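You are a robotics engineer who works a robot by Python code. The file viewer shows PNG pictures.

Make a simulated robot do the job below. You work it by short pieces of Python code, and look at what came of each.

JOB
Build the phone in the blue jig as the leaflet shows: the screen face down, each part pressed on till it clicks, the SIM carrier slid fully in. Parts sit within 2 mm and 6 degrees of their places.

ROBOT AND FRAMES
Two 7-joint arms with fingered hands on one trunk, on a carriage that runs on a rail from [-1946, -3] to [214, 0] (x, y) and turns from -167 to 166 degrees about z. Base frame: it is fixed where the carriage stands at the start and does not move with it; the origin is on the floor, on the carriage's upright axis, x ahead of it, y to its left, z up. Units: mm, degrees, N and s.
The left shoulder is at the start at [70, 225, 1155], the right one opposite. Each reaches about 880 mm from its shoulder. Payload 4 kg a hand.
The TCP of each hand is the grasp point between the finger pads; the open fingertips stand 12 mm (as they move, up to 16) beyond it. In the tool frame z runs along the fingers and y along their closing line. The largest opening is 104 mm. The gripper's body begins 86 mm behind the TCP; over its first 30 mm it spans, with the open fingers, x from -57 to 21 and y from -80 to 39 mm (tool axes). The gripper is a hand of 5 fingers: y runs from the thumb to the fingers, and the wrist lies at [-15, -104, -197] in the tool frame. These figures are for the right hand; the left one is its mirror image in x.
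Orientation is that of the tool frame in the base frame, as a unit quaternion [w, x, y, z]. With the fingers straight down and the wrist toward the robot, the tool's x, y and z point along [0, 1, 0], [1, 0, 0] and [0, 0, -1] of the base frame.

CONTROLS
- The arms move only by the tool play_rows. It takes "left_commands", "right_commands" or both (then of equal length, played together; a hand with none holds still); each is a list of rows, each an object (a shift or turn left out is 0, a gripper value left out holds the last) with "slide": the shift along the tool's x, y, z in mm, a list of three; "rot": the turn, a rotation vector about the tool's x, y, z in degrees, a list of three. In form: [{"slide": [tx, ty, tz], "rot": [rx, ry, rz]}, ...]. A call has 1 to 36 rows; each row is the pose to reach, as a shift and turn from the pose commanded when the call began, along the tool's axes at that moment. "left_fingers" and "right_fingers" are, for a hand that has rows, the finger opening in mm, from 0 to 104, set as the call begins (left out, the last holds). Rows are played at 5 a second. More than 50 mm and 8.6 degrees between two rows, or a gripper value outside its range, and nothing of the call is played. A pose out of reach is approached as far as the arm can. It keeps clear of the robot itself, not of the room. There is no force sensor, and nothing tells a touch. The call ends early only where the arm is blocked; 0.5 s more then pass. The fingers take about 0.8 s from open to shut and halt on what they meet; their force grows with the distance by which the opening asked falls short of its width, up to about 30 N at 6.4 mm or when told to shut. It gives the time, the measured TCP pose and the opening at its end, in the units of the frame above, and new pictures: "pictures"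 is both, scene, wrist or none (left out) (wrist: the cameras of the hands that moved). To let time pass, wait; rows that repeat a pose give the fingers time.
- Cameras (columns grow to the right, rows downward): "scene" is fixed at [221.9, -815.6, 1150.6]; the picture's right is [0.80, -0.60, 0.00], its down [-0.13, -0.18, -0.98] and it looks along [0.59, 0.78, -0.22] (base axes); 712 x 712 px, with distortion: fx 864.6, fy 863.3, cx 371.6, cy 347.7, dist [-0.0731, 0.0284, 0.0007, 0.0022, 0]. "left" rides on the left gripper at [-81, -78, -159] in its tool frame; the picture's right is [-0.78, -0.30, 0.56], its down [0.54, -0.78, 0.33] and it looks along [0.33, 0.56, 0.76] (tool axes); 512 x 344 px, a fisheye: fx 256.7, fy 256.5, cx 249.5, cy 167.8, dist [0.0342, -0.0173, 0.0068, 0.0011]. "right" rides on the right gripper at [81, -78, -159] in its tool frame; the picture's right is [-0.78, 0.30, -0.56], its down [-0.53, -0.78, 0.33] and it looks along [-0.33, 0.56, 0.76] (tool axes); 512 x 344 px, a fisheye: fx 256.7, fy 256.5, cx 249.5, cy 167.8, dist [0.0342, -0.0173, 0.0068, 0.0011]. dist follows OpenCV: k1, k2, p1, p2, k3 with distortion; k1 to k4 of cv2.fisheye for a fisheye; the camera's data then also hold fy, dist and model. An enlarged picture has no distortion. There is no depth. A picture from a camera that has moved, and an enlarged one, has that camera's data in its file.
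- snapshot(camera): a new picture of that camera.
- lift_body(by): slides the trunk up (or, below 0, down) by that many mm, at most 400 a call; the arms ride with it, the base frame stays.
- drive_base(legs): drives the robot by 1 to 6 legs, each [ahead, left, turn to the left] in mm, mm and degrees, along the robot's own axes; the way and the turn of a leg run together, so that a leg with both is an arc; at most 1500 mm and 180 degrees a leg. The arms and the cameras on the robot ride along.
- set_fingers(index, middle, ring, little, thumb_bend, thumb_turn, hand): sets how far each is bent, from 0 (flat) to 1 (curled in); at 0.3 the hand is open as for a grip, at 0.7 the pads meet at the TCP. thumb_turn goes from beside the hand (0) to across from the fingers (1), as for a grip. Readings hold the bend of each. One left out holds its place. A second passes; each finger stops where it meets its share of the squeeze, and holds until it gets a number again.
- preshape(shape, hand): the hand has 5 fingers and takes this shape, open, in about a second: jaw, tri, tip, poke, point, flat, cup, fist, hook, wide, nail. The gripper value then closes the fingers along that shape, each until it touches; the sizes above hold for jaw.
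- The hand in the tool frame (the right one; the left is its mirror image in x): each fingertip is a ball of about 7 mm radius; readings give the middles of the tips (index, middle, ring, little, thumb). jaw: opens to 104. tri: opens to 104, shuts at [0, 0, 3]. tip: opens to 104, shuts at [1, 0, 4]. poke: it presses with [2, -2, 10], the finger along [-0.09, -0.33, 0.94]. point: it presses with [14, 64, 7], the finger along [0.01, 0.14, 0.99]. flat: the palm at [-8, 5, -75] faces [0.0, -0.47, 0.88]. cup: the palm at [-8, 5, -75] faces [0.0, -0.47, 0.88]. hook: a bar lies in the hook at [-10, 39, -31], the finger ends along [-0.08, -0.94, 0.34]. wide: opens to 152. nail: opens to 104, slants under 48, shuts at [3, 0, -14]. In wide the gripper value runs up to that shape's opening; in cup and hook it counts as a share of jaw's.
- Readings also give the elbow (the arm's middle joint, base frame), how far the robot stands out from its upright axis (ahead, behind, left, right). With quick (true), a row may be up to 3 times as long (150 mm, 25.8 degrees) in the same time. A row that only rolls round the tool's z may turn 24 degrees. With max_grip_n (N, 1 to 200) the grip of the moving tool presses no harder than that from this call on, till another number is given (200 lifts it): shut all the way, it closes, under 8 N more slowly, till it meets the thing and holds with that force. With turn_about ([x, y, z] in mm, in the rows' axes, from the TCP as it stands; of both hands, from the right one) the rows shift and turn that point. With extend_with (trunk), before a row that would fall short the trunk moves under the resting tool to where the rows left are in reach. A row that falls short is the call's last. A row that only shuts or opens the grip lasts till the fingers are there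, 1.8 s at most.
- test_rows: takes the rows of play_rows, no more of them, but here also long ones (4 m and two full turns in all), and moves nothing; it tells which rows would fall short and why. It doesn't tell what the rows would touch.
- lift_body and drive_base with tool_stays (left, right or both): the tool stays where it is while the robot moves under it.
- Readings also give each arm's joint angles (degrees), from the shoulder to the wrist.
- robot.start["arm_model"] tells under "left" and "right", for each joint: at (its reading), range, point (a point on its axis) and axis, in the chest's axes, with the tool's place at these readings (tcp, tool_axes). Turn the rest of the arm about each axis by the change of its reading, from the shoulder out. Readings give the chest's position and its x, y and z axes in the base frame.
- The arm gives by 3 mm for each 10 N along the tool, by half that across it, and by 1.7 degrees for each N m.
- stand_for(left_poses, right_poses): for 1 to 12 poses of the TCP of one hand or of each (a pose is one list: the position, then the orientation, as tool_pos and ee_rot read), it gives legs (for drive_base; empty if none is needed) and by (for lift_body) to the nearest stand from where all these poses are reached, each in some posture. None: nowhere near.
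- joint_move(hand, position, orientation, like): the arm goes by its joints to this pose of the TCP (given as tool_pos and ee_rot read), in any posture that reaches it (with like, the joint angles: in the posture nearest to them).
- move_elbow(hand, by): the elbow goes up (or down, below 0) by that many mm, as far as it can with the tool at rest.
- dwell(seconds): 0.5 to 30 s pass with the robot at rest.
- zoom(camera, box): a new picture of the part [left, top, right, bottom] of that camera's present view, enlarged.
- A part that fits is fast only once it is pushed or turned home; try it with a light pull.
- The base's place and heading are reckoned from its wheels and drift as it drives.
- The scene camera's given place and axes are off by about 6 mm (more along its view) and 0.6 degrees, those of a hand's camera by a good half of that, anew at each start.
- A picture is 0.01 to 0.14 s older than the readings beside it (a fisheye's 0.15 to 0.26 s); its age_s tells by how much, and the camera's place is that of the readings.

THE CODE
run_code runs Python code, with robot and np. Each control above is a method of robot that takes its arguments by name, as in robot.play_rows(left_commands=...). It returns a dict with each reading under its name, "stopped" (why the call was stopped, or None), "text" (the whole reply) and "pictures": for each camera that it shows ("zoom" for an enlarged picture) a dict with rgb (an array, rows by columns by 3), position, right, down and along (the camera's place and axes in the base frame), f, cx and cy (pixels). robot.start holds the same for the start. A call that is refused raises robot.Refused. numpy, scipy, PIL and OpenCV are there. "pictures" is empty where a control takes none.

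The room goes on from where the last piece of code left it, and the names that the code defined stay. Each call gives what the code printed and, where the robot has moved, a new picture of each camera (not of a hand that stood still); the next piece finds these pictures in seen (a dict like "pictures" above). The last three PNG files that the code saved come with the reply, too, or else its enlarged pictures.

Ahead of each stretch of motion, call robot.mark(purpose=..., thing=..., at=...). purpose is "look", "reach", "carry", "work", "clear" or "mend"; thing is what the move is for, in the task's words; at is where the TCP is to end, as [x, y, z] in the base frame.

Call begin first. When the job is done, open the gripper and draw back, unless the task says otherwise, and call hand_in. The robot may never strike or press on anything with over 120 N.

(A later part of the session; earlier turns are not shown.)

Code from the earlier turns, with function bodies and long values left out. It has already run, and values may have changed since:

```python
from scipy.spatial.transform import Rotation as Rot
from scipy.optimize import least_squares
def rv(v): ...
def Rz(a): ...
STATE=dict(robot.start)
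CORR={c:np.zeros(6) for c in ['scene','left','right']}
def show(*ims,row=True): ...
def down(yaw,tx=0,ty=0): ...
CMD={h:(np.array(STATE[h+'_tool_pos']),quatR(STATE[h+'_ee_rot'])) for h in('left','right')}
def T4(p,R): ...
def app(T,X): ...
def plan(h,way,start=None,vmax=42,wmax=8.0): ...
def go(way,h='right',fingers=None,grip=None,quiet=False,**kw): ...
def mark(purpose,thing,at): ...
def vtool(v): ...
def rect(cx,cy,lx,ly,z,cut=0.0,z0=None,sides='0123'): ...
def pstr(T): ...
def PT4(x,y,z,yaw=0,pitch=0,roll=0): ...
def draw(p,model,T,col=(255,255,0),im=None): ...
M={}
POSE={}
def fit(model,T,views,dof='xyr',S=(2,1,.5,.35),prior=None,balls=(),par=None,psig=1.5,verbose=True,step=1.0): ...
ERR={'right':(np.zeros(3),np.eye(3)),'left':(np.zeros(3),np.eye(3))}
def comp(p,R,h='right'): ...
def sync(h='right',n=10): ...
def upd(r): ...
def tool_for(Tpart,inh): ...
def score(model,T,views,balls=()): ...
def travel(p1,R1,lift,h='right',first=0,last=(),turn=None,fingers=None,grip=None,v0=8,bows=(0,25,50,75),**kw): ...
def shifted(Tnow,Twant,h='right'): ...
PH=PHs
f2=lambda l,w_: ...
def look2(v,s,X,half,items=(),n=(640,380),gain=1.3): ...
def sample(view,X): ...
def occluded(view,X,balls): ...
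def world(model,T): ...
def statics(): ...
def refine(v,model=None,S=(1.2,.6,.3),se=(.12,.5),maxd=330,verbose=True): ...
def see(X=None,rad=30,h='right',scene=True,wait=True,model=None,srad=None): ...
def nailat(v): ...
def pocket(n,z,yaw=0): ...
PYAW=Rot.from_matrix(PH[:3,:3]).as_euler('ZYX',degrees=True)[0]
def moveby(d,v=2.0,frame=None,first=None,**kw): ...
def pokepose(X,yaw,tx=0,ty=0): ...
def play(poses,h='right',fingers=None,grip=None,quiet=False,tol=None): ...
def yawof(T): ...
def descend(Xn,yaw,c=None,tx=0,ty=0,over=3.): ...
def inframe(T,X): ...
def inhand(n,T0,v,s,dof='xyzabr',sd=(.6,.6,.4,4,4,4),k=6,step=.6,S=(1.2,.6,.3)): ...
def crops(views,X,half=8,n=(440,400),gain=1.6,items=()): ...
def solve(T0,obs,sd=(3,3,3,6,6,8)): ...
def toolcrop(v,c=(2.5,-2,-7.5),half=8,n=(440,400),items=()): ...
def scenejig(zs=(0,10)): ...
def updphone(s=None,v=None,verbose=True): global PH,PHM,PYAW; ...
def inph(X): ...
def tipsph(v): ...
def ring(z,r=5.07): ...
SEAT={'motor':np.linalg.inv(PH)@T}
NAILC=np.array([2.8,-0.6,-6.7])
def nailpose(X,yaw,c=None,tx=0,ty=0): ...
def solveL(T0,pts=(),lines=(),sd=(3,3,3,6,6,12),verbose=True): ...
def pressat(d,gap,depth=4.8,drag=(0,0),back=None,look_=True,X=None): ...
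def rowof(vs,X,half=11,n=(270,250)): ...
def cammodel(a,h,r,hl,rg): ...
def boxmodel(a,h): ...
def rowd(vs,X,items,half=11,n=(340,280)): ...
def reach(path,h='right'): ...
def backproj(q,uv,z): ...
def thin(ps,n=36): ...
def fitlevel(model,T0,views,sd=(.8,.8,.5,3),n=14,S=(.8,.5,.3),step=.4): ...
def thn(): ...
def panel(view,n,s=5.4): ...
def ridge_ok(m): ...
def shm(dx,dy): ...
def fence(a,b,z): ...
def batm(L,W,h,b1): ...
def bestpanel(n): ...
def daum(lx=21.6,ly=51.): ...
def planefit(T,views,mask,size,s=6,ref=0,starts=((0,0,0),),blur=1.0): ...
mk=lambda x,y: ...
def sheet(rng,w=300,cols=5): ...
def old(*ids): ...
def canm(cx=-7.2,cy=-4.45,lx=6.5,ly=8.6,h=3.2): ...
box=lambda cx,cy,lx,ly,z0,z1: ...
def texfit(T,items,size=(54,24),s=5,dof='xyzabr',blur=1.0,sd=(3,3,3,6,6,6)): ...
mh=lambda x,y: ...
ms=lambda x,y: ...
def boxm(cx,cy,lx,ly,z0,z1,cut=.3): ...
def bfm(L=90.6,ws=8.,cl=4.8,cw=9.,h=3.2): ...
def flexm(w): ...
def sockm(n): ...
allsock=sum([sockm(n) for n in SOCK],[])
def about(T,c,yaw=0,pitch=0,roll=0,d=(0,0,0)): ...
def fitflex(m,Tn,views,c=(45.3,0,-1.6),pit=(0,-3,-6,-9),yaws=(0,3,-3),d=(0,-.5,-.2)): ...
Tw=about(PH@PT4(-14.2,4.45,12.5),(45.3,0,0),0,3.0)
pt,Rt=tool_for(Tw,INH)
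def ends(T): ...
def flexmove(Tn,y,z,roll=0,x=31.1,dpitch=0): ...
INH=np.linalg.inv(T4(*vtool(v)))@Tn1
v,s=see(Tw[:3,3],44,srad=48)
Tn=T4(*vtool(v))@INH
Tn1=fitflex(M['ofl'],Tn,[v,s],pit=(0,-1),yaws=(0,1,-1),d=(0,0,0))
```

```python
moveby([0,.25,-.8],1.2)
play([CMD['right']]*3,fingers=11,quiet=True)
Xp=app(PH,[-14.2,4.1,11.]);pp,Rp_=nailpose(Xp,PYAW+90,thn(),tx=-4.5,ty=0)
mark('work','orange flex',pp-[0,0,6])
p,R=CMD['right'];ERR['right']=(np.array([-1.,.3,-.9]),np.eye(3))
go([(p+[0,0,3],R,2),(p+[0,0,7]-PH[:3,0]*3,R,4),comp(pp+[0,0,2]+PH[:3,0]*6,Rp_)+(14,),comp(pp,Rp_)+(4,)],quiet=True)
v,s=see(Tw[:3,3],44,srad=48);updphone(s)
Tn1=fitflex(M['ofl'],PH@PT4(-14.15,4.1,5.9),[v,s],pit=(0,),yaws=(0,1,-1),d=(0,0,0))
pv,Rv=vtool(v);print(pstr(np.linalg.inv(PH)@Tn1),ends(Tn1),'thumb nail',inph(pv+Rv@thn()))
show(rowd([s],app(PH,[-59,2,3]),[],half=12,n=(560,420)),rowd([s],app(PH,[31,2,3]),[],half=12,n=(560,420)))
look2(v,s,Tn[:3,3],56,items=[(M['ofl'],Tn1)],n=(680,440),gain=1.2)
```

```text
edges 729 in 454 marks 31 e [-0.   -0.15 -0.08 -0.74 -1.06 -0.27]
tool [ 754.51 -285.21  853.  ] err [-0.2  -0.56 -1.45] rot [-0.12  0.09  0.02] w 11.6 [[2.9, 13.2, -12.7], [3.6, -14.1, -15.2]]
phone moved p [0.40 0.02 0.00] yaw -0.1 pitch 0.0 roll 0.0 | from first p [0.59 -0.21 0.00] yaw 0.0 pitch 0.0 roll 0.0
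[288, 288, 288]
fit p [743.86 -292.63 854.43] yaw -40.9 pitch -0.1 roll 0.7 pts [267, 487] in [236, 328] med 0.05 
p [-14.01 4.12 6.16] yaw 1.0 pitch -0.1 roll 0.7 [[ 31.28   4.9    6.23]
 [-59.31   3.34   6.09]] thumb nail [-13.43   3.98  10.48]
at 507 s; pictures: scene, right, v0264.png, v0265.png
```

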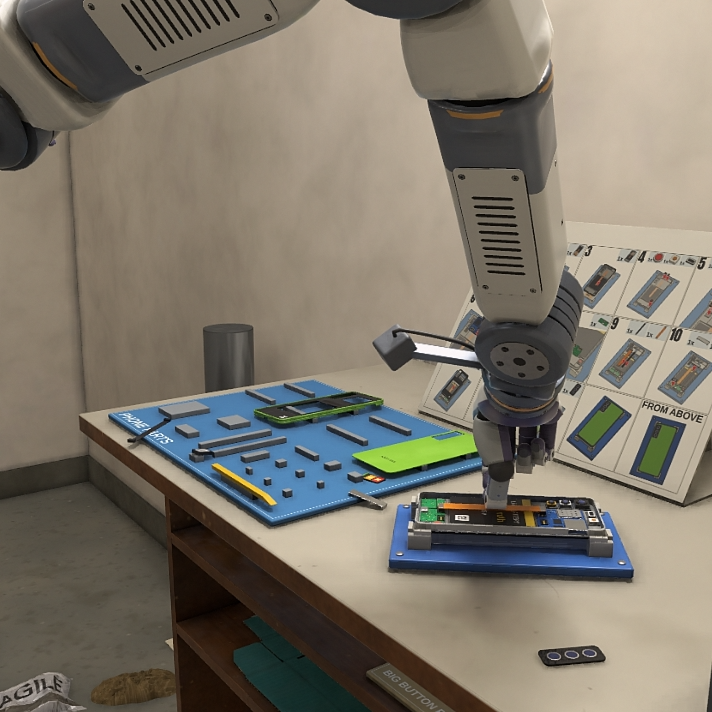

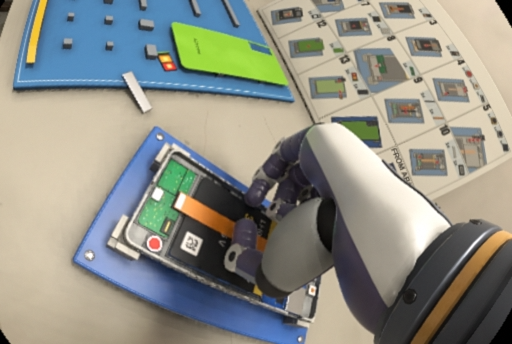

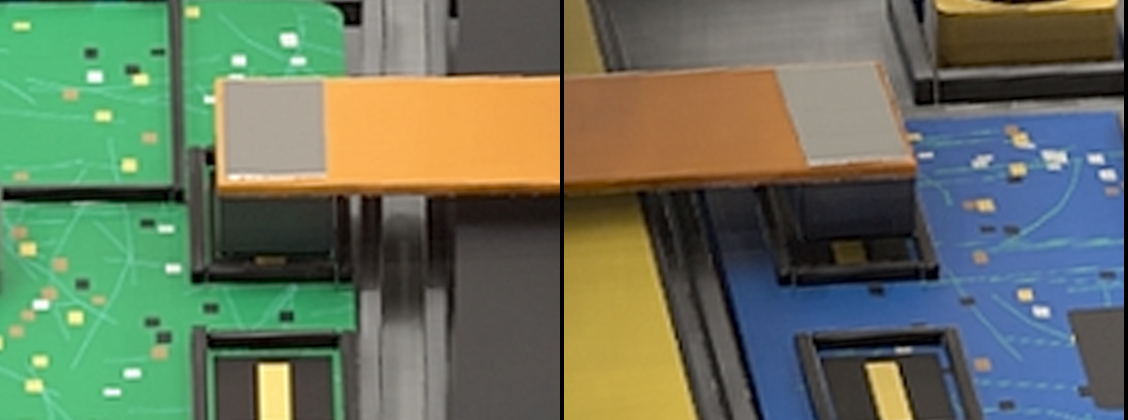

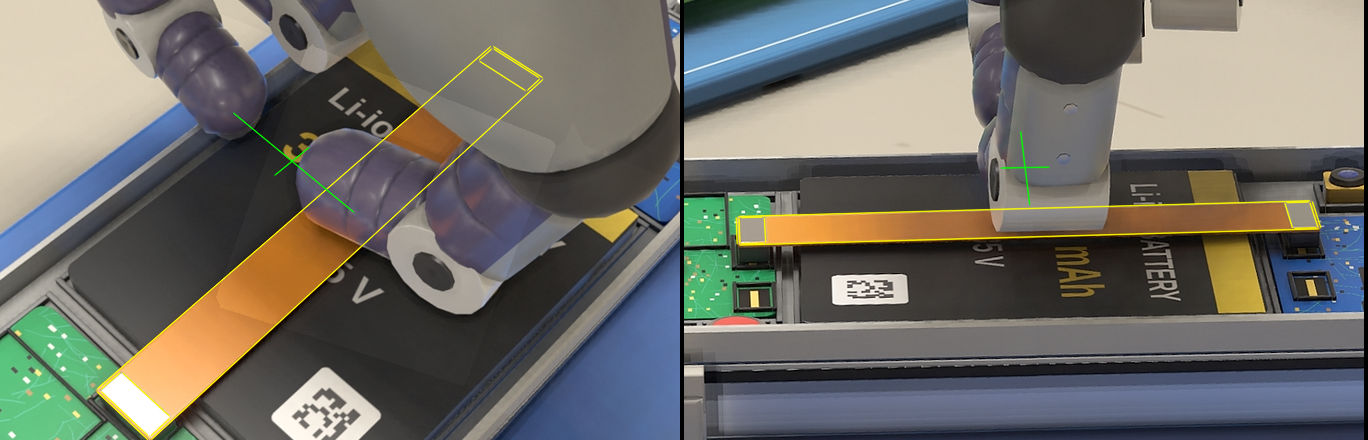

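```python
def turnat(X,deg,d=(0,0,0),start=None):
    """the commanded pose turned about the upright through X, then shifted (phone axes)"""
    p,R=start or CMD['right'];X=np.asarray(X,float);return X+Rz(deg)@(p-X)+PH[:3,:3]@np.array(d,float),Rz(deg)@R
mark('work','orange flex',CMD['right'][0]+PH[:3,:3]@[44.5,0,-5])
p,R=CMD['right'];Rp=PH[:3,:3]
go([(p+Rp@[42,2.0,0],R,16),(p+Rp@[44.4,1.6,-2.5],R,3),(p+Rp@[44.4,1.1,-3.9],R,1.4),(p+Rp@[44.4,1.1,-4.7],R,1)],quiet=True)
v,s=see(Tw[:3,3],44,srad=48)
Tn1=fitflex(M['ofl'],Tn1,[v,s],pit=(0,),yaws=(0,.5,-.5),d=(0,0,0))
pv,Rv=vtool(v);print(pstr(np.linalg.inv(PH)@Tn1),ends(Tn1),'thumb nail',inph(pv+Rv@thn()))
look2(v,s,app(PH,[22,2,4]),20,items=[(M['ofl'],Tn1)],n=(680,440),gain=1.4)
```

```text
edges 842 in 530 marks 29 e [ 0.04 -0.09 -0.08  0.04 -0.84 -0.39]
tool [ 788.43 -314.6   849.  ] err [-0.04 -1.1  -0.75] rot [-0.12  0.11  0.04] w 11.6 [[2.9, 13.2, -12.7], [3.6, -14.1, -15.2]]
[379, 379, 379]
fit p [744.02 -292.69 854.40] yaw -40.9 pitch -0.1 roll 0.5 pts [426, 420] in [356, 378] med 0.02 
p [-13.86 4.17 6.13] yaw 1.0 pitch -0.1 roll 0.5 [[ 31.44   4.96   6.19]
 [-59.15   3.39   6.08]] thumb nail [31.45  4.78  6.48]
at 509 s; pictures: scene, right, v0266.png
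```

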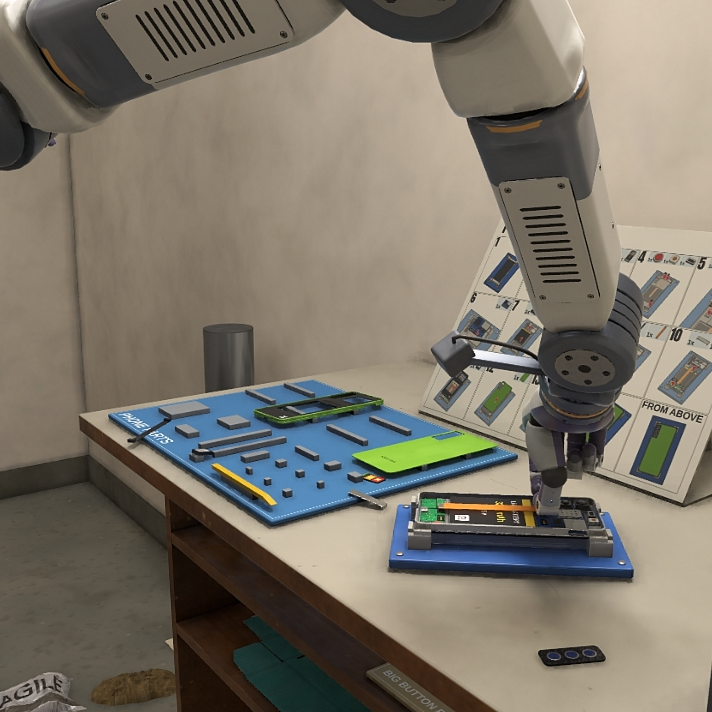

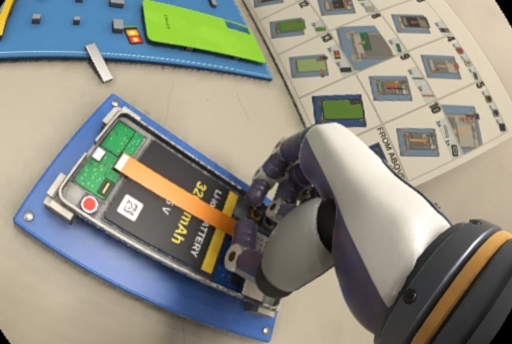

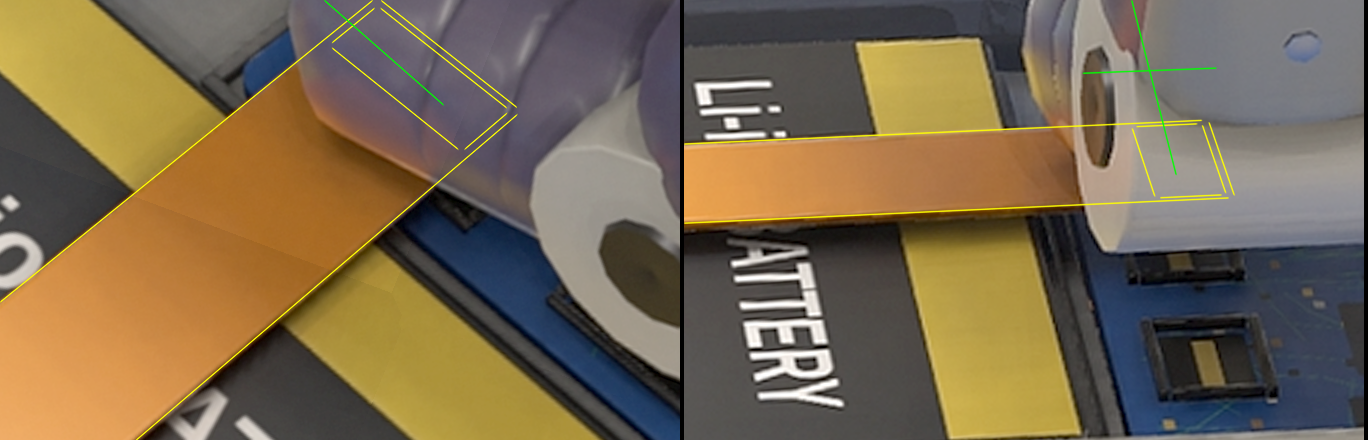

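```python
Xc=CMD['right'][0]+CMD['right'][1]@thn()
go([turnat(Xc,0,(0,0,-1.25))+(1,),turnat(Xc,-.5,(-.15,-.45,-1.3))+(1,),turnat(Xc,-1.,(-.3,-.9,-1.3))+(1,)],quiet=True)
v,s=see(Tw[:3,3],44,srad=48)
Tn1=fitflex(M['ofl'],Tn1,[v,s],pit=(0,),yaws=(0,-.5,-1),d=(0,-.4,0))
pv,Rv=vtool(v);print(pstr(np.linalg.inv(PH)@Tn1),ends(Tn1),'thumb nail',inph(pv+Rv@thn()))
look2(v,s,app(PH,[-59,2,3]),14,items=[(M['ofl'],Tn1)],n=(680,440),gain=1.4)
```

```text
edges 852 in 505 marks 19 e [ 0.01 -0.04 -0.02 -0.5  -1.03 -1.31]
tool [ 787.58 -315.09  847.89] err [-0.21 -0.93 -0.57] rot [-0.11  0.12  0.27] w 11.6 [[2.9, 13.2, -12.7], [3.6, -14.1, -15.2]]
[377, 377, 377]
fit p [744.10 -292.62 854.42] yaw -42.4 pitch 0.3 roll 0.9 pts [422, 415] in [354, 381] med 0.02 
p [-13.84 4.29 6.16] yaw -0.5 pitch 0.3 roll 0.9 [[ 31.45   3.9    5.89]
 [-59.14   4.68   6.42]] thumb nail [30.97  3.88  5.37]
at 511 s; pictures: scene, v0267.png
```

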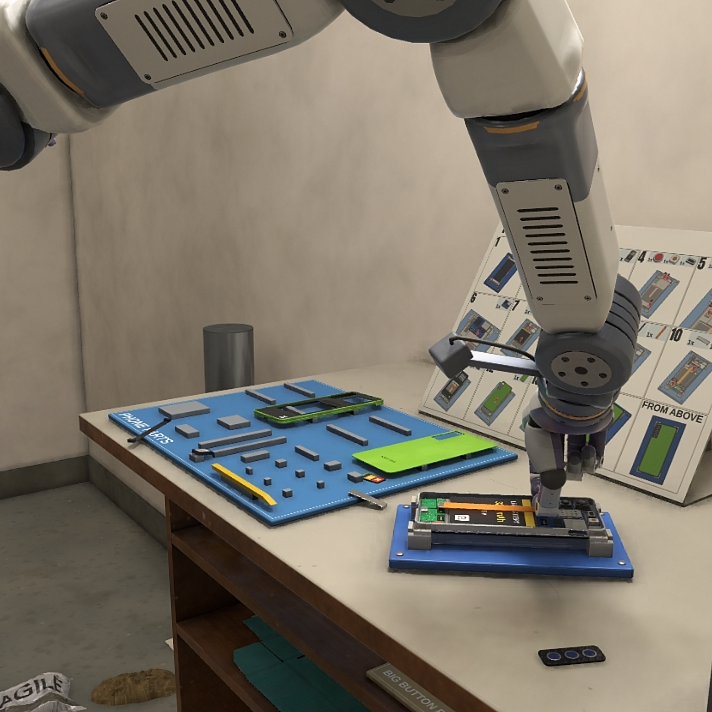

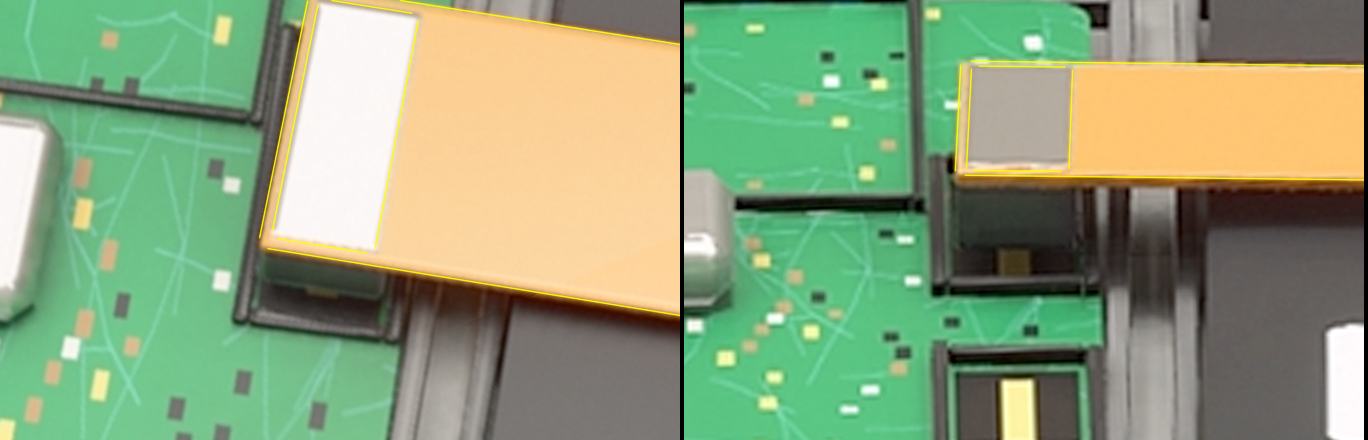

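```python
Xc=CMD['right'][0]+CMD['right'][1]@thn()
go([turnat(Xc,.3,(0,.35,0))+(1,),turnat(Xc,.3,(0,.4,-5.))+(1.3,)],quiet=True)
vp,sp=see(Tw[:3,3],44,srad=48)
Tn2=fitflex(M['ofl'],Tn1,[vp,sp],c=(-45,0,0),pit=(0,.6),yaws=(0,.4),d=(0,0,0))
pv,Rv=vtool(vp);print(pstr(np.linalg.inv(PH)@Tn2),ends(Tn2),'thumb nail',inph(pv+Rv@thn()))
look2(vp,sp,app(PH,[-59,2,3]),14,items=[(M['ofl'],Tn2)],n=(680,440),gain=1.4)
look2(vp,sp,Tn[:3,3],56,items=[(M['ofl'],Tn2)],n=(680,440),gain=1.2)
```

```text
edges 824 in 482 marks 27 e [ 0.11 -0.    0.06 -0.13 -1.03 -0.9 ]
tool [ 786.87 -314.73  845.43] err [-1.14 -0.93  1.97] rot [-0.19  0.04 -0.02] w 11.5 [[2.9, 13.2, -12.7], [1.9, -12.1, -16.0]]
[382, 382, 382, 382]
fit p [744.15 -292.61 854.36] yaw -42.1 pitch 1.5 roll 0.4 pts [422, 417] in [381, 380] med 0.01 
p [-13.81 4.33 6.09] yaw -0.2 pitch 1.5 roll 0.4 [[ 31.47   4.17   4.91]
 [-59.1    4.48   7.27]] thumb nail [30.21  5.67  3.06]
at 513 s; pictures: scene, v0268.png, v0269.png
```

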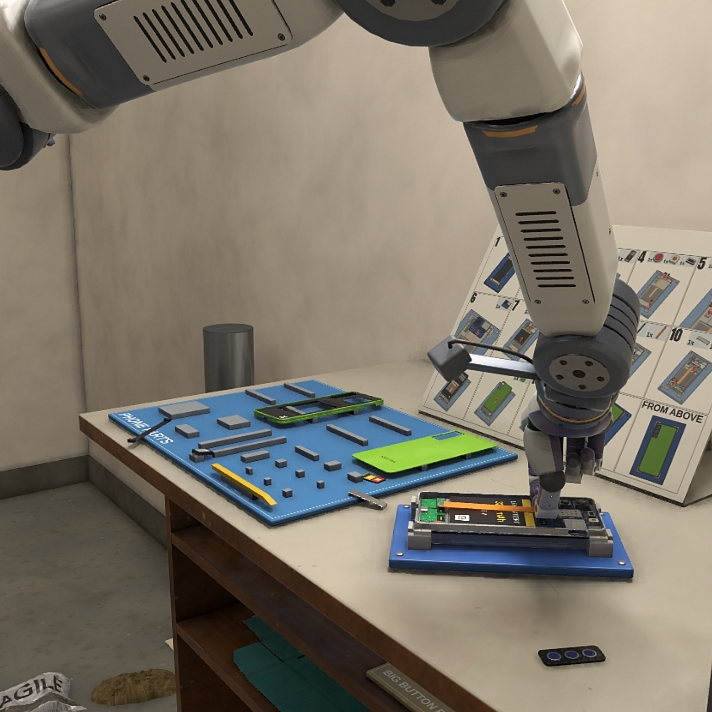

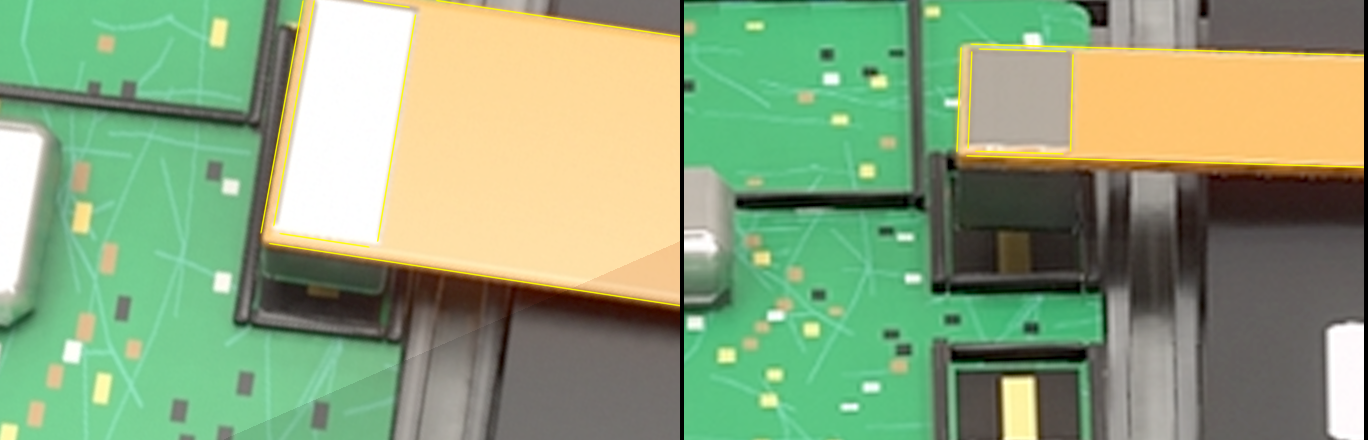

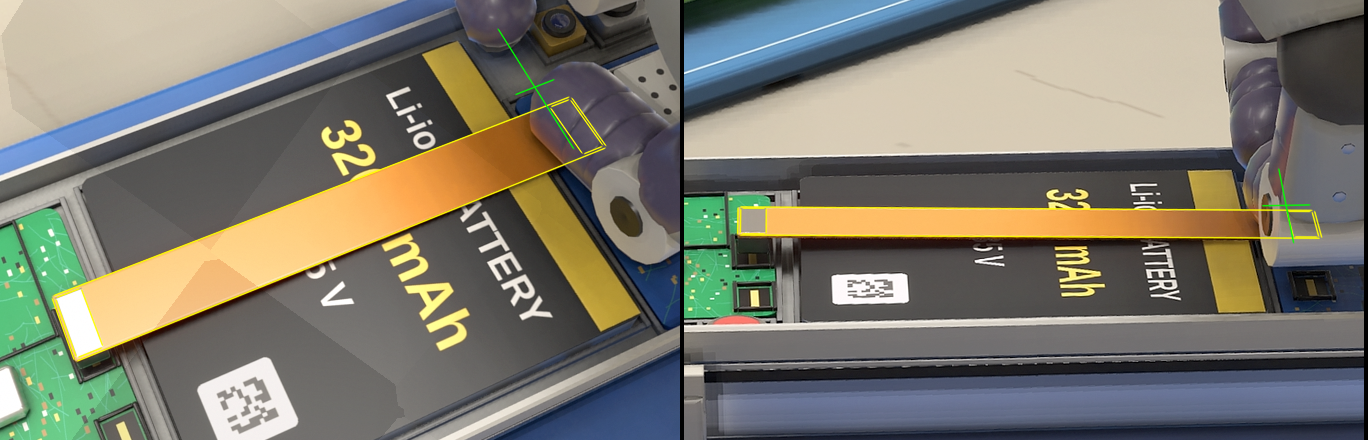

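```python
p,R=CMD['right']
mark('work','orange flex',p+Rp@[-44.2,0,3])
go([(p+[0,0,5],R,1.7),(p+[0,0,9]-Rp[:,0]*2,R,4),(p+Rp@[-42,0,9.5],R,16),(p+Rp@[-44.4,0,7.3],R,2.5)],quiet=True)
v,s=see(Tw[:3,3],44,srad=48);updphone(s)
Tn1=fitflex(M['ofl'],PH@PT4(-14.,4.2,6.1),[v,s],c=(0,0,0),pit=(0,1),yaws=(0,.6,-.6),d=(0,0,0))
pv,Rv=vtool(v);print(pstr(np.linalg.inv(PH)@Tn1),ends(Tn1),'thumb nail',inph(pv+Rv@thn()))
show(rowd([s],app(PH,[-59,2,3]),[],half=12,n=(560,420)),rowd([s],app(PH,[31,2,3]),[],half=12,n=(560,420)))
```

```text
edges 727 in 476 marks 30 e [ 0.06 -0.    0.05  0.21 -0.08 -0.39]
tool [ 755.07 -284.46  850.1 ] err [ 0.09 -0.33 -0.66] rot [-0.15  0.13 -0.01] w 12.6 [[2.9, 13.2, -12.7], [2.4, -13.8, -15.1]]
phone moved p [0.09 -0.07 0.00] yaw 0.0 pitch 0.0 roll 0.0 | from first p [0.69 -0.29 0.00] yaw 0.0 pitch 0.0 roll 0.0
[280, 280, 280, 280, 280]
fit p [743.58 -292.98 854.38] yaw -41.7 pitch -0.1 roll 0.6 pts [261, 451] in [181, 364] med 0.03 
p [-14.09 3.75 6.11] yaw 0.2 pitch -0.1 roll 0.6 [[ 31.21   3.93   6.15]
 [-59.39   3.57   6.07]] thumb nail [-13.76   5.33   7.61]
at 515 s; pictures: scene, right, v0270.png
```

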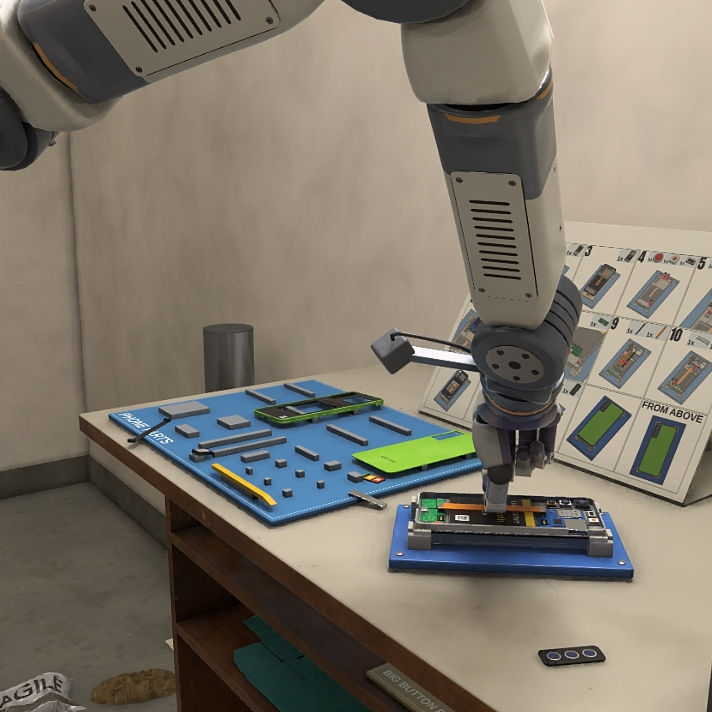

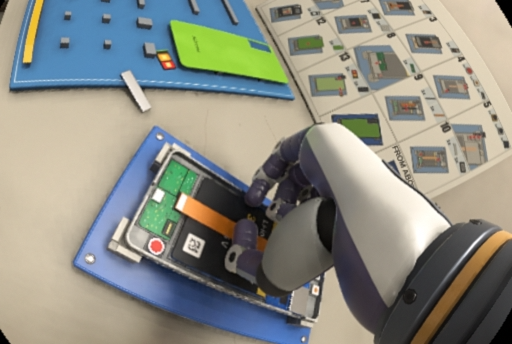

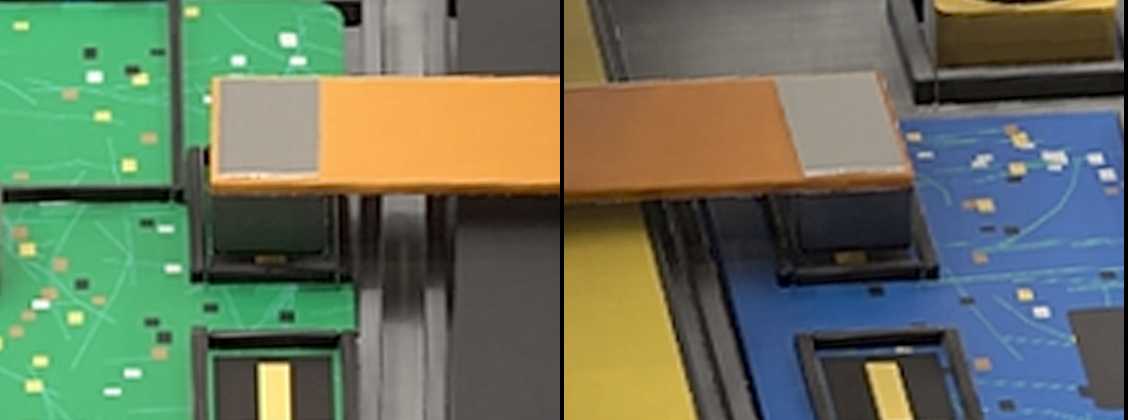

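```python
s0=s
vp,sp=pressat([-.3,-1.3],2.0,depth=5.5,drag=(0,.3),back=6,X=Tw[:3,3])
v,s=see(Tw[:3,3],44,srad=48);updphone(s)
Tn1=fitflex(M['ofl'],PH@PT4(-14.1,4.1,5.2),[v,s],c=(0,0,0),pit=(0,.6),yaws=(0,.6,-.6),d=(0,0,0))
print(pstr(np.linalg.inv(PH)@Tn1),ends(Tn1))
show(rowof([s0,sp,s],app(PH,[-59,2,3]),12,(420,320)),rowof([s0,sp,s],app(PH,[31,2,3]),12,(420,320)),row=False)
```

```text
edges 662 in 426 marks 29 e [ 0.18 -0.05  0.05 -1.15 -1.18 -0.54]
tool [ 753.18 -286.15  845.21] err [-0.91 -1.48  1.95] rot [-0.16  0.12  0.01] w 11.7 [[2.9, 13.2, -12.7], [2.0, -12.6, -15.9]]
edges 730 in 430 marks 32 e [ 0.1   0.04  0.1   0.21 -2.11 -0.72]
tool [ 754.19 -285.99  853.7 ] err [ 0.3  -1.09 -1.06] rot [-0.12  0.19  0.06] w 12.6 [[2.9, 13.2, -12.7], [3.0, -13.5, -15.6]]
phone moved p [-0.43 0.03 0.00] yaw 0.0 pitch 0.0 roll 0.0 | from first p [0.25 -0.26 0.00] yaw 0.0 pitch 0.0 roll 0.0
[295, 295, 295, 295, 295]
fit p [743.42 -292.53 853.19] yaw -41.9 pitch -0.1 roll 0.7 pts [248, 479] in [208, 372] med 0.04 
p [-14.06 3.95 4.93] yaw 0.0 pitch -0.1 roll 0.7 [[ 31.24   3.99   4.98]
 [-59.36   3.92   4.87]]
at 520 s; pictures: scene, right, v0271.png
```

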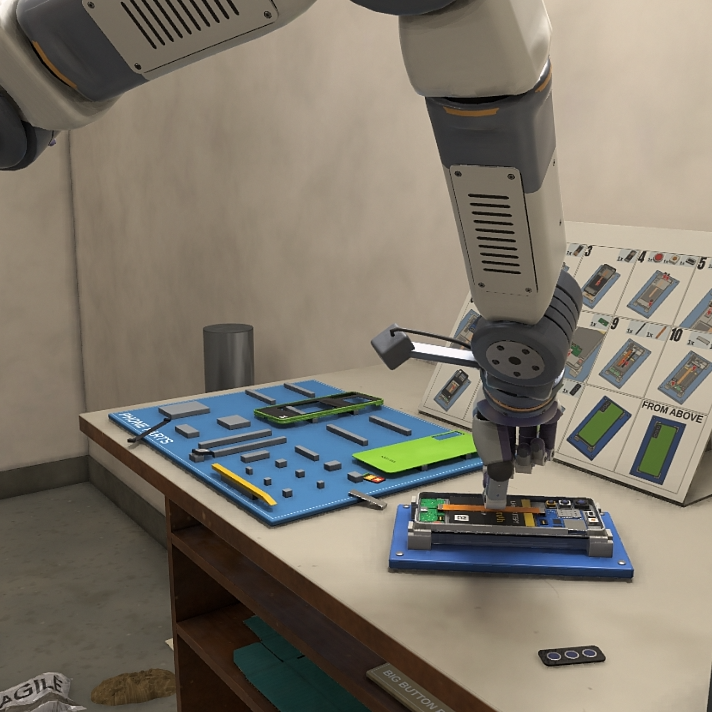

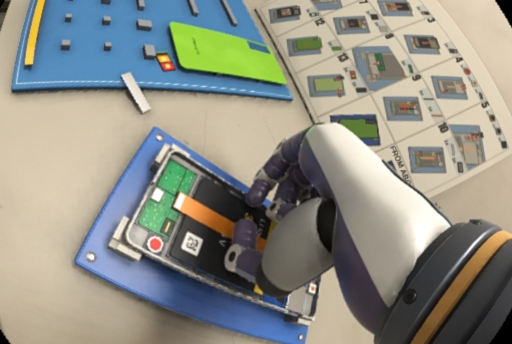

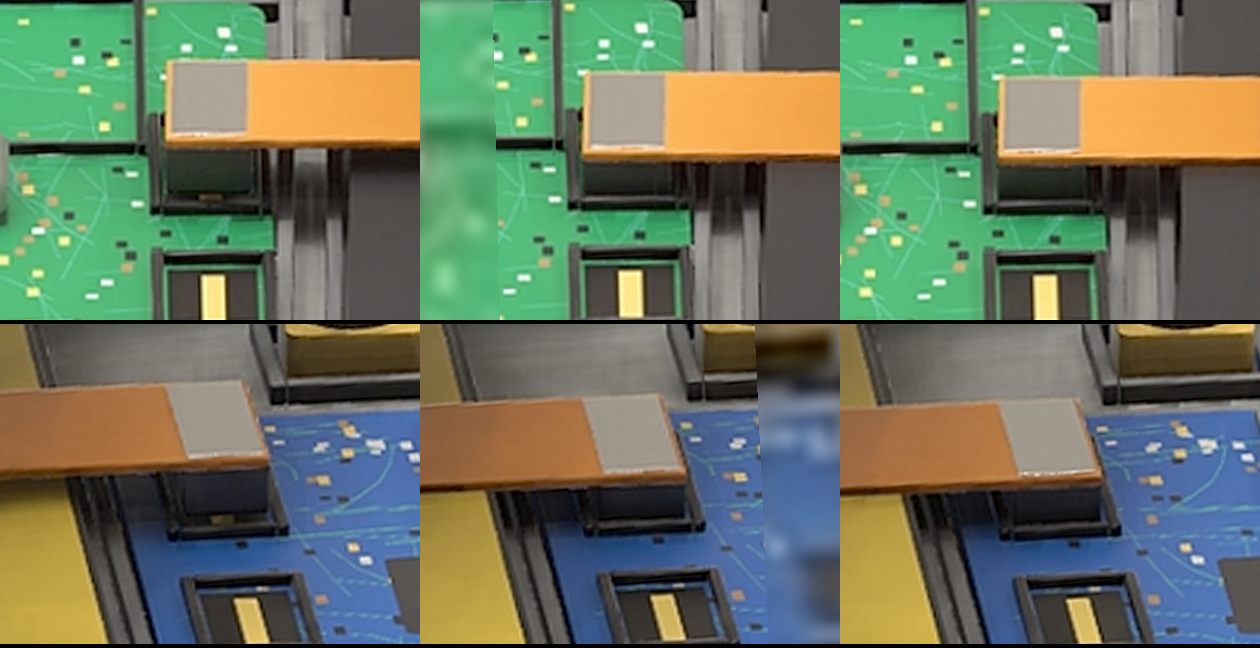

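```python
SEAT['ofl']=PT4(-14.1,4.0,4.92)
print({k:STATE[k] for k in STATE if 'left' in k or 'joint' in k or 'elbow' in k or 'chest' in k})
am=robot.start['arm_model'];print(am['left'])
print(CORR)
```

```text
{'left_tool_pos': [556.7, 490.1, 1193.8], 'left_ee_rot': [0.0, 0.502, 0.865, 0.0], 'left_grip_width': 103.7, 'left_shape': 'jaw', 'left_bend': [0.3, 0.3, 0.3, 0.3, 0.3, 0.97], 'left_fingertips': [[-5.4, 57.4, 3.5], [10.7, 58.7, 4.0], [28.4, 60.2, -0.1], [42.8, 57.8, -19.4], [-0.3, -58.9, 1.8]], 'left_joint angles': [72.7, 43.2, -31.9, 110.2, 58.1, -113.2, 40.5], 'left_elbow': [265.1, 550.8, 1157.0], 'right_joint angles': [37.0, 109.1, -87.4, 110.1, 3.2, 10.5, 74.3], 'right_elbow': [500.7, -470.7, 1292.7], 'trunk travel left (down, up)': [-711.0, 229.0], 'chest position': [211.6, -0.2, 1215.6], 'chest axes': [[0.8673, 0.4977, 0.0], [-0.4977, 0.8673, -0.0001], [0.0, 0.0, 1.0]], "right joints allow a turn about the tool's z of": [160.0, -290.0]}
{'at': [73.09, 43.43, -32.28, 110.08, 58.43, -113.01, 40.69], 'range': [[-66.0, 170.0], [-23.0, 147.0], [-147.0, 147.0], [2.0, 144.0], [-164.0, 164.0], [-115.0, 115.0], [-172.0, 172.0]], 'point': [[70.0, 155.0, 0.0], [70.0, 225.0, 0.0], [140.8, 295.1, -21.5], [318.2, 451.0, -57.8], [368.3, 399.7, 18.0], [438.5, 269.1, 177.3], [471.6, 269.1, 133.4]], 'axis': [[0.0, -1.0, 0.0], [0.2908, 0.0, 0.9568], [-0.6949, -0.6874, 0.2112], [0.4007, -0.614, -0.68], [-0.3223, 0.6003, -0.732], [-0.521, -0.7581, -0.3923], [-0.6015, 0.0, 0.7989]], 'slides': [False, False, False, False, False, False, False], 'tcp': [542.8, 254.1, -20.0], 'tool_axes': [[0.0003, 1.0, 0.0002], [1.0, -0.0003, -0.0004], [-0.0004, 0.0002, -1.0]]}
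{'scene': array([ 0.74, -0.46, -0.34,  0.04, -5.03,  0.34]), 'left': array([0.01, 0.01, 0.22, 1.96, 4.21, 3.77]), 'right': array([-0.  ,  0.22, -0.31,  0.87, -2.29,  4.42])}
at 520 s; pictures: none, as the robot has not moved
```

```python
CH=T4(STATE['chest position'],np.array(STATE['chest axes']).T)
def fk(h,q,all_=False):
    a=am[h];T=np.eye(4);pts=[]
    for i in range(7):
        P=np.array(a['point'][i]);pts.append(app(CH@T,P));R=Rot.from_rotvec(np.array(a['axis'][i])*np.radians(q[i]-a['at'][i])).as_matrix();T=T@T4(P-R@P,R)
    T=CH@T@T4(a['tcp'],np.array(a['tool_axes']).T);return (T,pts) if all_ else T
def ik(h,p,R,q0,wm=.02):
    lo,hi=np.array(am[h]['range']).T;mid=(lo+hi)/2;half=(hi-lo)/2
    def f(q):
        T=fk(h,q);return np.r_[T[:3,3]-p,200*Rot.from_matrix(T[:3,:3]@R.T).as_rotvec(),wm*(q-q0),3*((q-mid)/half)**6]
    r=least_squares(f,np.clip(q0,lo+.5,hi-.5),bounds=(lo,hi),max_nfev=25);return r.x,np.linalg.norm(r.fun[:6]),np.minimum(r.x-lo,hi-r.x).min()
for h in('left','right'): print(h,fk(h,STATE[h+'_joint angles'])[:3,3],STATE[h+'_tool_pos'])
def follow(h,ps,q0=None):
    q=np.array(q0 if q0 is not None else STATE[h+'_joint angles'],float);worst=0;mm=999
    for p,R in ps: q,e,m=ik(h,p,R,q);worst=max(worst,e);mm=min(mm,m)
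    return q,worst,mm
sync('left')
Tb=POSE['bflex_up'];NL=NAILC*[-1,1,1]
XA=app(Tb,[-45.25,0,1.6]);pA,RA=nailpose(XA,yawof(Tb)-90,NL)
ps=plan('left',[(pA+[0,0,60],RA),(pA,RA)],vmax=70,wmax=15)
qA,e,m=follow('left',ps);print('left pick',qA.round(0),e,m,reach(thin(plan('left',[(pA+[0,0,60],RA),(pA,RA)])),'left'))
for X in([700,40],[660,0],[720,-60],[760,0]):
  for psi in(-90,-60,-30):
    RL=down(psi+90,0,0)@rv([0,-90,0]);RR=down(psi+90)@rv([0,90,0])
    XL=np.r_[X,1020];XR=np.r_[X,930]
    qL,eL,mL=follow('left',plan('left',[(pA+[30,0,110],RA),(XL,RL)],start=(pA,RA),vmax=70,wmax=15),qA)
    qR,eR,mR=follow('right',plan('right',[(XR-RR[:,2]*60,RR),(XR,RR)],vmax=70,wmax=15))
    print(X,psi,'L',qL.round(0),'%.0f %.0f'%(eL,mL),'R',qR.round(0),'%.0f %.0f'%(eR,mR))
print(RL.round(2),RR.round(2))
```

```text
left [ 555.94  490.11 1194.48] [556.7, 490.1, 1193.8]
right [ 752.74 -285.35  853.92] [753.3, -284.1, 855.2]
sync left [ 556.8   490.71 1194.93] was [ 637.8  421.9 1135. ] rms 0.50 rot [ 0.05  0.12 10.03]
left pick [ 57.  28. -88. 109.  59. -49.  -1.] 0.011054332219682892 17.926478492050705 ok
[700, 40] -90 L [ 36.  12. -57.  93. 101. -27.  29.] 0 33 R [ 29.  73. -87. 119.  95.  51.  48.] 0 25
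[700, 40] -60 L [  9.  -1. -45. 109.  19. -27.  78.] 0 22 R [ 26.  73. -71. 103.  34.  39. 111.] 0 36
[700, 40] -30 L [  3.  -8. -58. 108. -60. -42. 139.] 0 15 R [  58.   62. -100.   81.   10.   66.  137.] 0 30
[660, 0] -90 L [ 34.  13. -63. 101.  86. -20.  43.] 0 33 R [ 23.  79. -90. 124.  89.  57.  50.] 0 20
[660, 0] -60 L [  1.  -2. -49. 114.   8. -27.  82.] 0 21 R [ 24.  80. -77. 109.  39.  45. 102.] 0 35
[660, 0] -30 L [ -3.  -8. -65. 110. -68. -46. 142.] 0 15 R [ 48.  70. -91.  90.   6.  65. 135.] 0 31
[720, -60] -90 L [ 42.   1. -70.  86.  92. -15.  39.] 0 24 R [ 26.  85. -89. 114.  80.  56.  69.] 0 30
[720, -60] -60 L [ 14.  -9. -58.  99. -13. -25. 108.] 0 14 R [ 26.  82. -76.  96.  32.  56. 116.] 0 38
[720, -60] -30 L [ 16. -16. -75.  92. -65. -59. 155.] 0 7 R [ 53.  69. -95.  74.   6.  80. 137.] 0 23
[760, 0] -90 L [ 42.   1. -59.  78. 107. -27.  21.] 0 24 R [ 32.  77. -86. 111.  87.  47.  65.] 0 33
[760, 0] -60 L [ 19.  -7. -50.  95.   7. -22.  93.] 0 16 R [ 33.  73. -75.  91.  28.  48. 122.] 0 38
[760, 0] -30 L [ 18. -13. -65.  93. -60. -51. 152.] 0 10 R [  61.   59. -101.   65.   10.   79.  140.] 0 22
[[-0.    0.5   0.87]
 [ 0.    0.87 -0.5 ]
 [-1.    0.   -0.  ]] [[-0.    0.5  -0.87]
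 [ 0.    0.87  0.5 ]
 [ 1.    0.   -0.  ]]
at 520 s; pictures: scene
```

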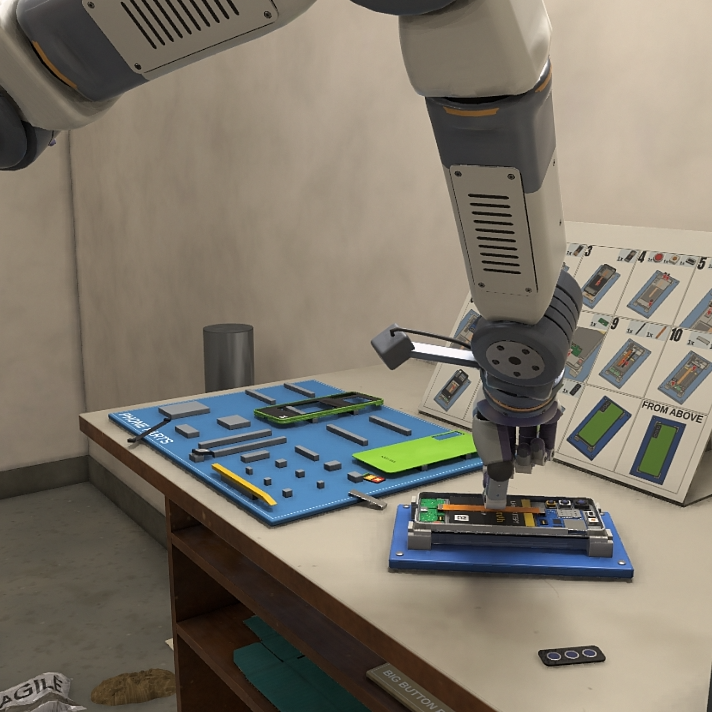

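```python
NC={'right':NAILC,'left':NAILC*[-1,1,1]}
def nailat(v):
    p,R=vtool(v);return p+R@NC[v['cam']]
def naildraw(q,v,h='right'):
    p,R=vtool(v);draw(q,[(np.array([-4.,0,0]),np.array([4.,0,0]),None),(np.array([0,-14.,0]),np.array([0,14.,0]),None)],T4(nailat(v),R),(0,255,0))
M['bfl_up']=rect(0,0,83,9,.4,sides='13')+rect(45.3,0,5,9,3.27,cut=.3)+rect(-45.3,0,5,9,3.27,cut=.3)
XA=app(Tb,[-45.3,0,1.85]);pA,RA=nailpose(XA,yawof(Tb)-90,NL,tx=-2.5)
mark('reach','black flex',pA)
upd(robot.preshape(shape='nail',hand='left'))
ERR['left']=(np.zeros(3),np.eye(3))
p0,R0=CMD['left'];ps=[]
n=14
for i in range(1,n+1):
    t=i/n;u=t*t*(3-2*t);w=1-(1-t)**1.0
    pe=pA+[0,0,28];P=p0+(pe-p0)*np.array([min(1,t*1.15)]*2+[t]) if False else np.r_[p0[:2]+(pe[:2]-p0[:2])*np.sin(u*np.pi/2),p0[2]+(pe[2]-p0[2])*u]
    ps.append((P,Rot.from_rotvec(Rot.from_matrix(RA@R0.T).as_rotvec()*t).as_matrix()@R0))
ps=plan('left',[(P,R) for P,R in ps]+[(pA+[0,0,11],RA,8)],vmax=48)
print(len(ps))
play(ps,'left',fingers=10,grip=3)
v,s=see(Tb[:3,3]-Tb[:3,0]*25,32,h='left',srad=42)
Tb1=fit(M['bfl_up'],Tb,[v,s],'xyr',S=(1,.5,.3),step=.5)
print('nail in flex',app(np.linalg.inv(Tb1),nailat(v)))
look2(v,s,XA+[0,0,5],26,items=[(M['bfl_up'],Tb1)],n=(680,480),gain=1.3)
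```

```text
22
t 525.6 left at [583.  157.6 832.1] err [ 0.8   0.96 -1.48] rot err [-0.09  0.11 -0.03] w 10.6 tips [-3.6, 13.3, -13.8] [-1.6, -13.2, -14.8]
edges 245 in 218 marks 19 e [-0.14  0.02 -0.11 -1.58  0.46 -0.38]
tool [581.76 157.78 831.72] err [-0.44  1.15 -1.86] rot [-0.25  0.1  -0.14] w 10.6 [[-3.6, 13.3, -13.8], [-1.6, -13.2, -14.8]]
fit p [614.97 183.53 827.40] yaw 37.9 pitch 0.0 roll 0.0 pts [70, 323] in [44, 228] med 0.08 
nail in flex [-44.8    0.97  10.99]
at 526 s; pictures: scene, left, v0272.png
```

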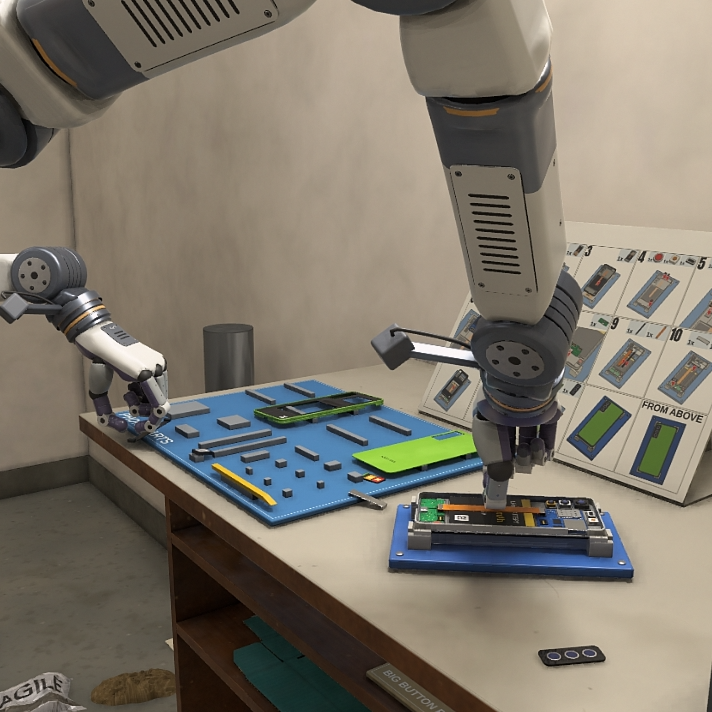

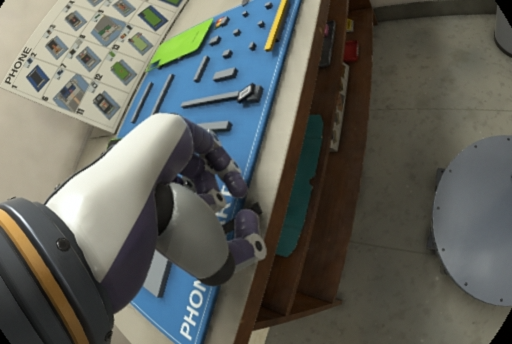

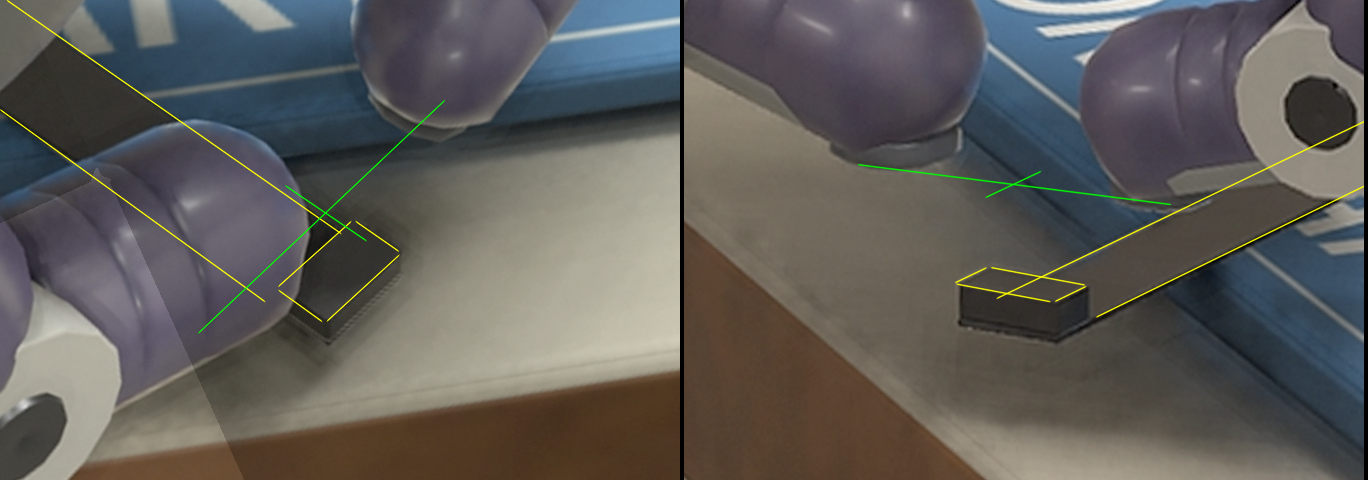

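```python
XA=(app(Tb,[-45.3,0,1.85])+app(Tb1,[-45.3,0,1.85]))/2;pA,RA=nailpose(XA,yawof(Tb)-90,NL,tx=-2.5)
go([comp(pA+[0,0,3.5],RA,'left')+(4,),comp(pA+[0,0,.2],RA,'left')+(1.6,)],'left',quiet=True)
v,s=see(XA,22,h='left')
print('nail in flex',app(np.linalg.inv(Tb),nailat(v)),app(np.linalg.inv(Tb1),nailat(v)))
look2(v,s,XA+[0,0,2],16,items=[(M['bfl_up'],Tb1)],n=(680,440),gain=1.5)
```

```text
edges 260 in 223 marks 10 e [-0.06  0.05 -0.06 -1.28  0.66 -1.32]
tool [581.66 155.57 823.41] err [-0.86  0.03 -1.24] rot [-0.1  -0.1  -0.27] w 10.6 [[-3.6, 13.3, -13.8], [-1.6, -13.2, -14.8]]
nail in flex [-46.41  -0.49   2.66] [-46.29  -0.73   2.66]
at 528 s; pictures: scene, left, v0273.png
```

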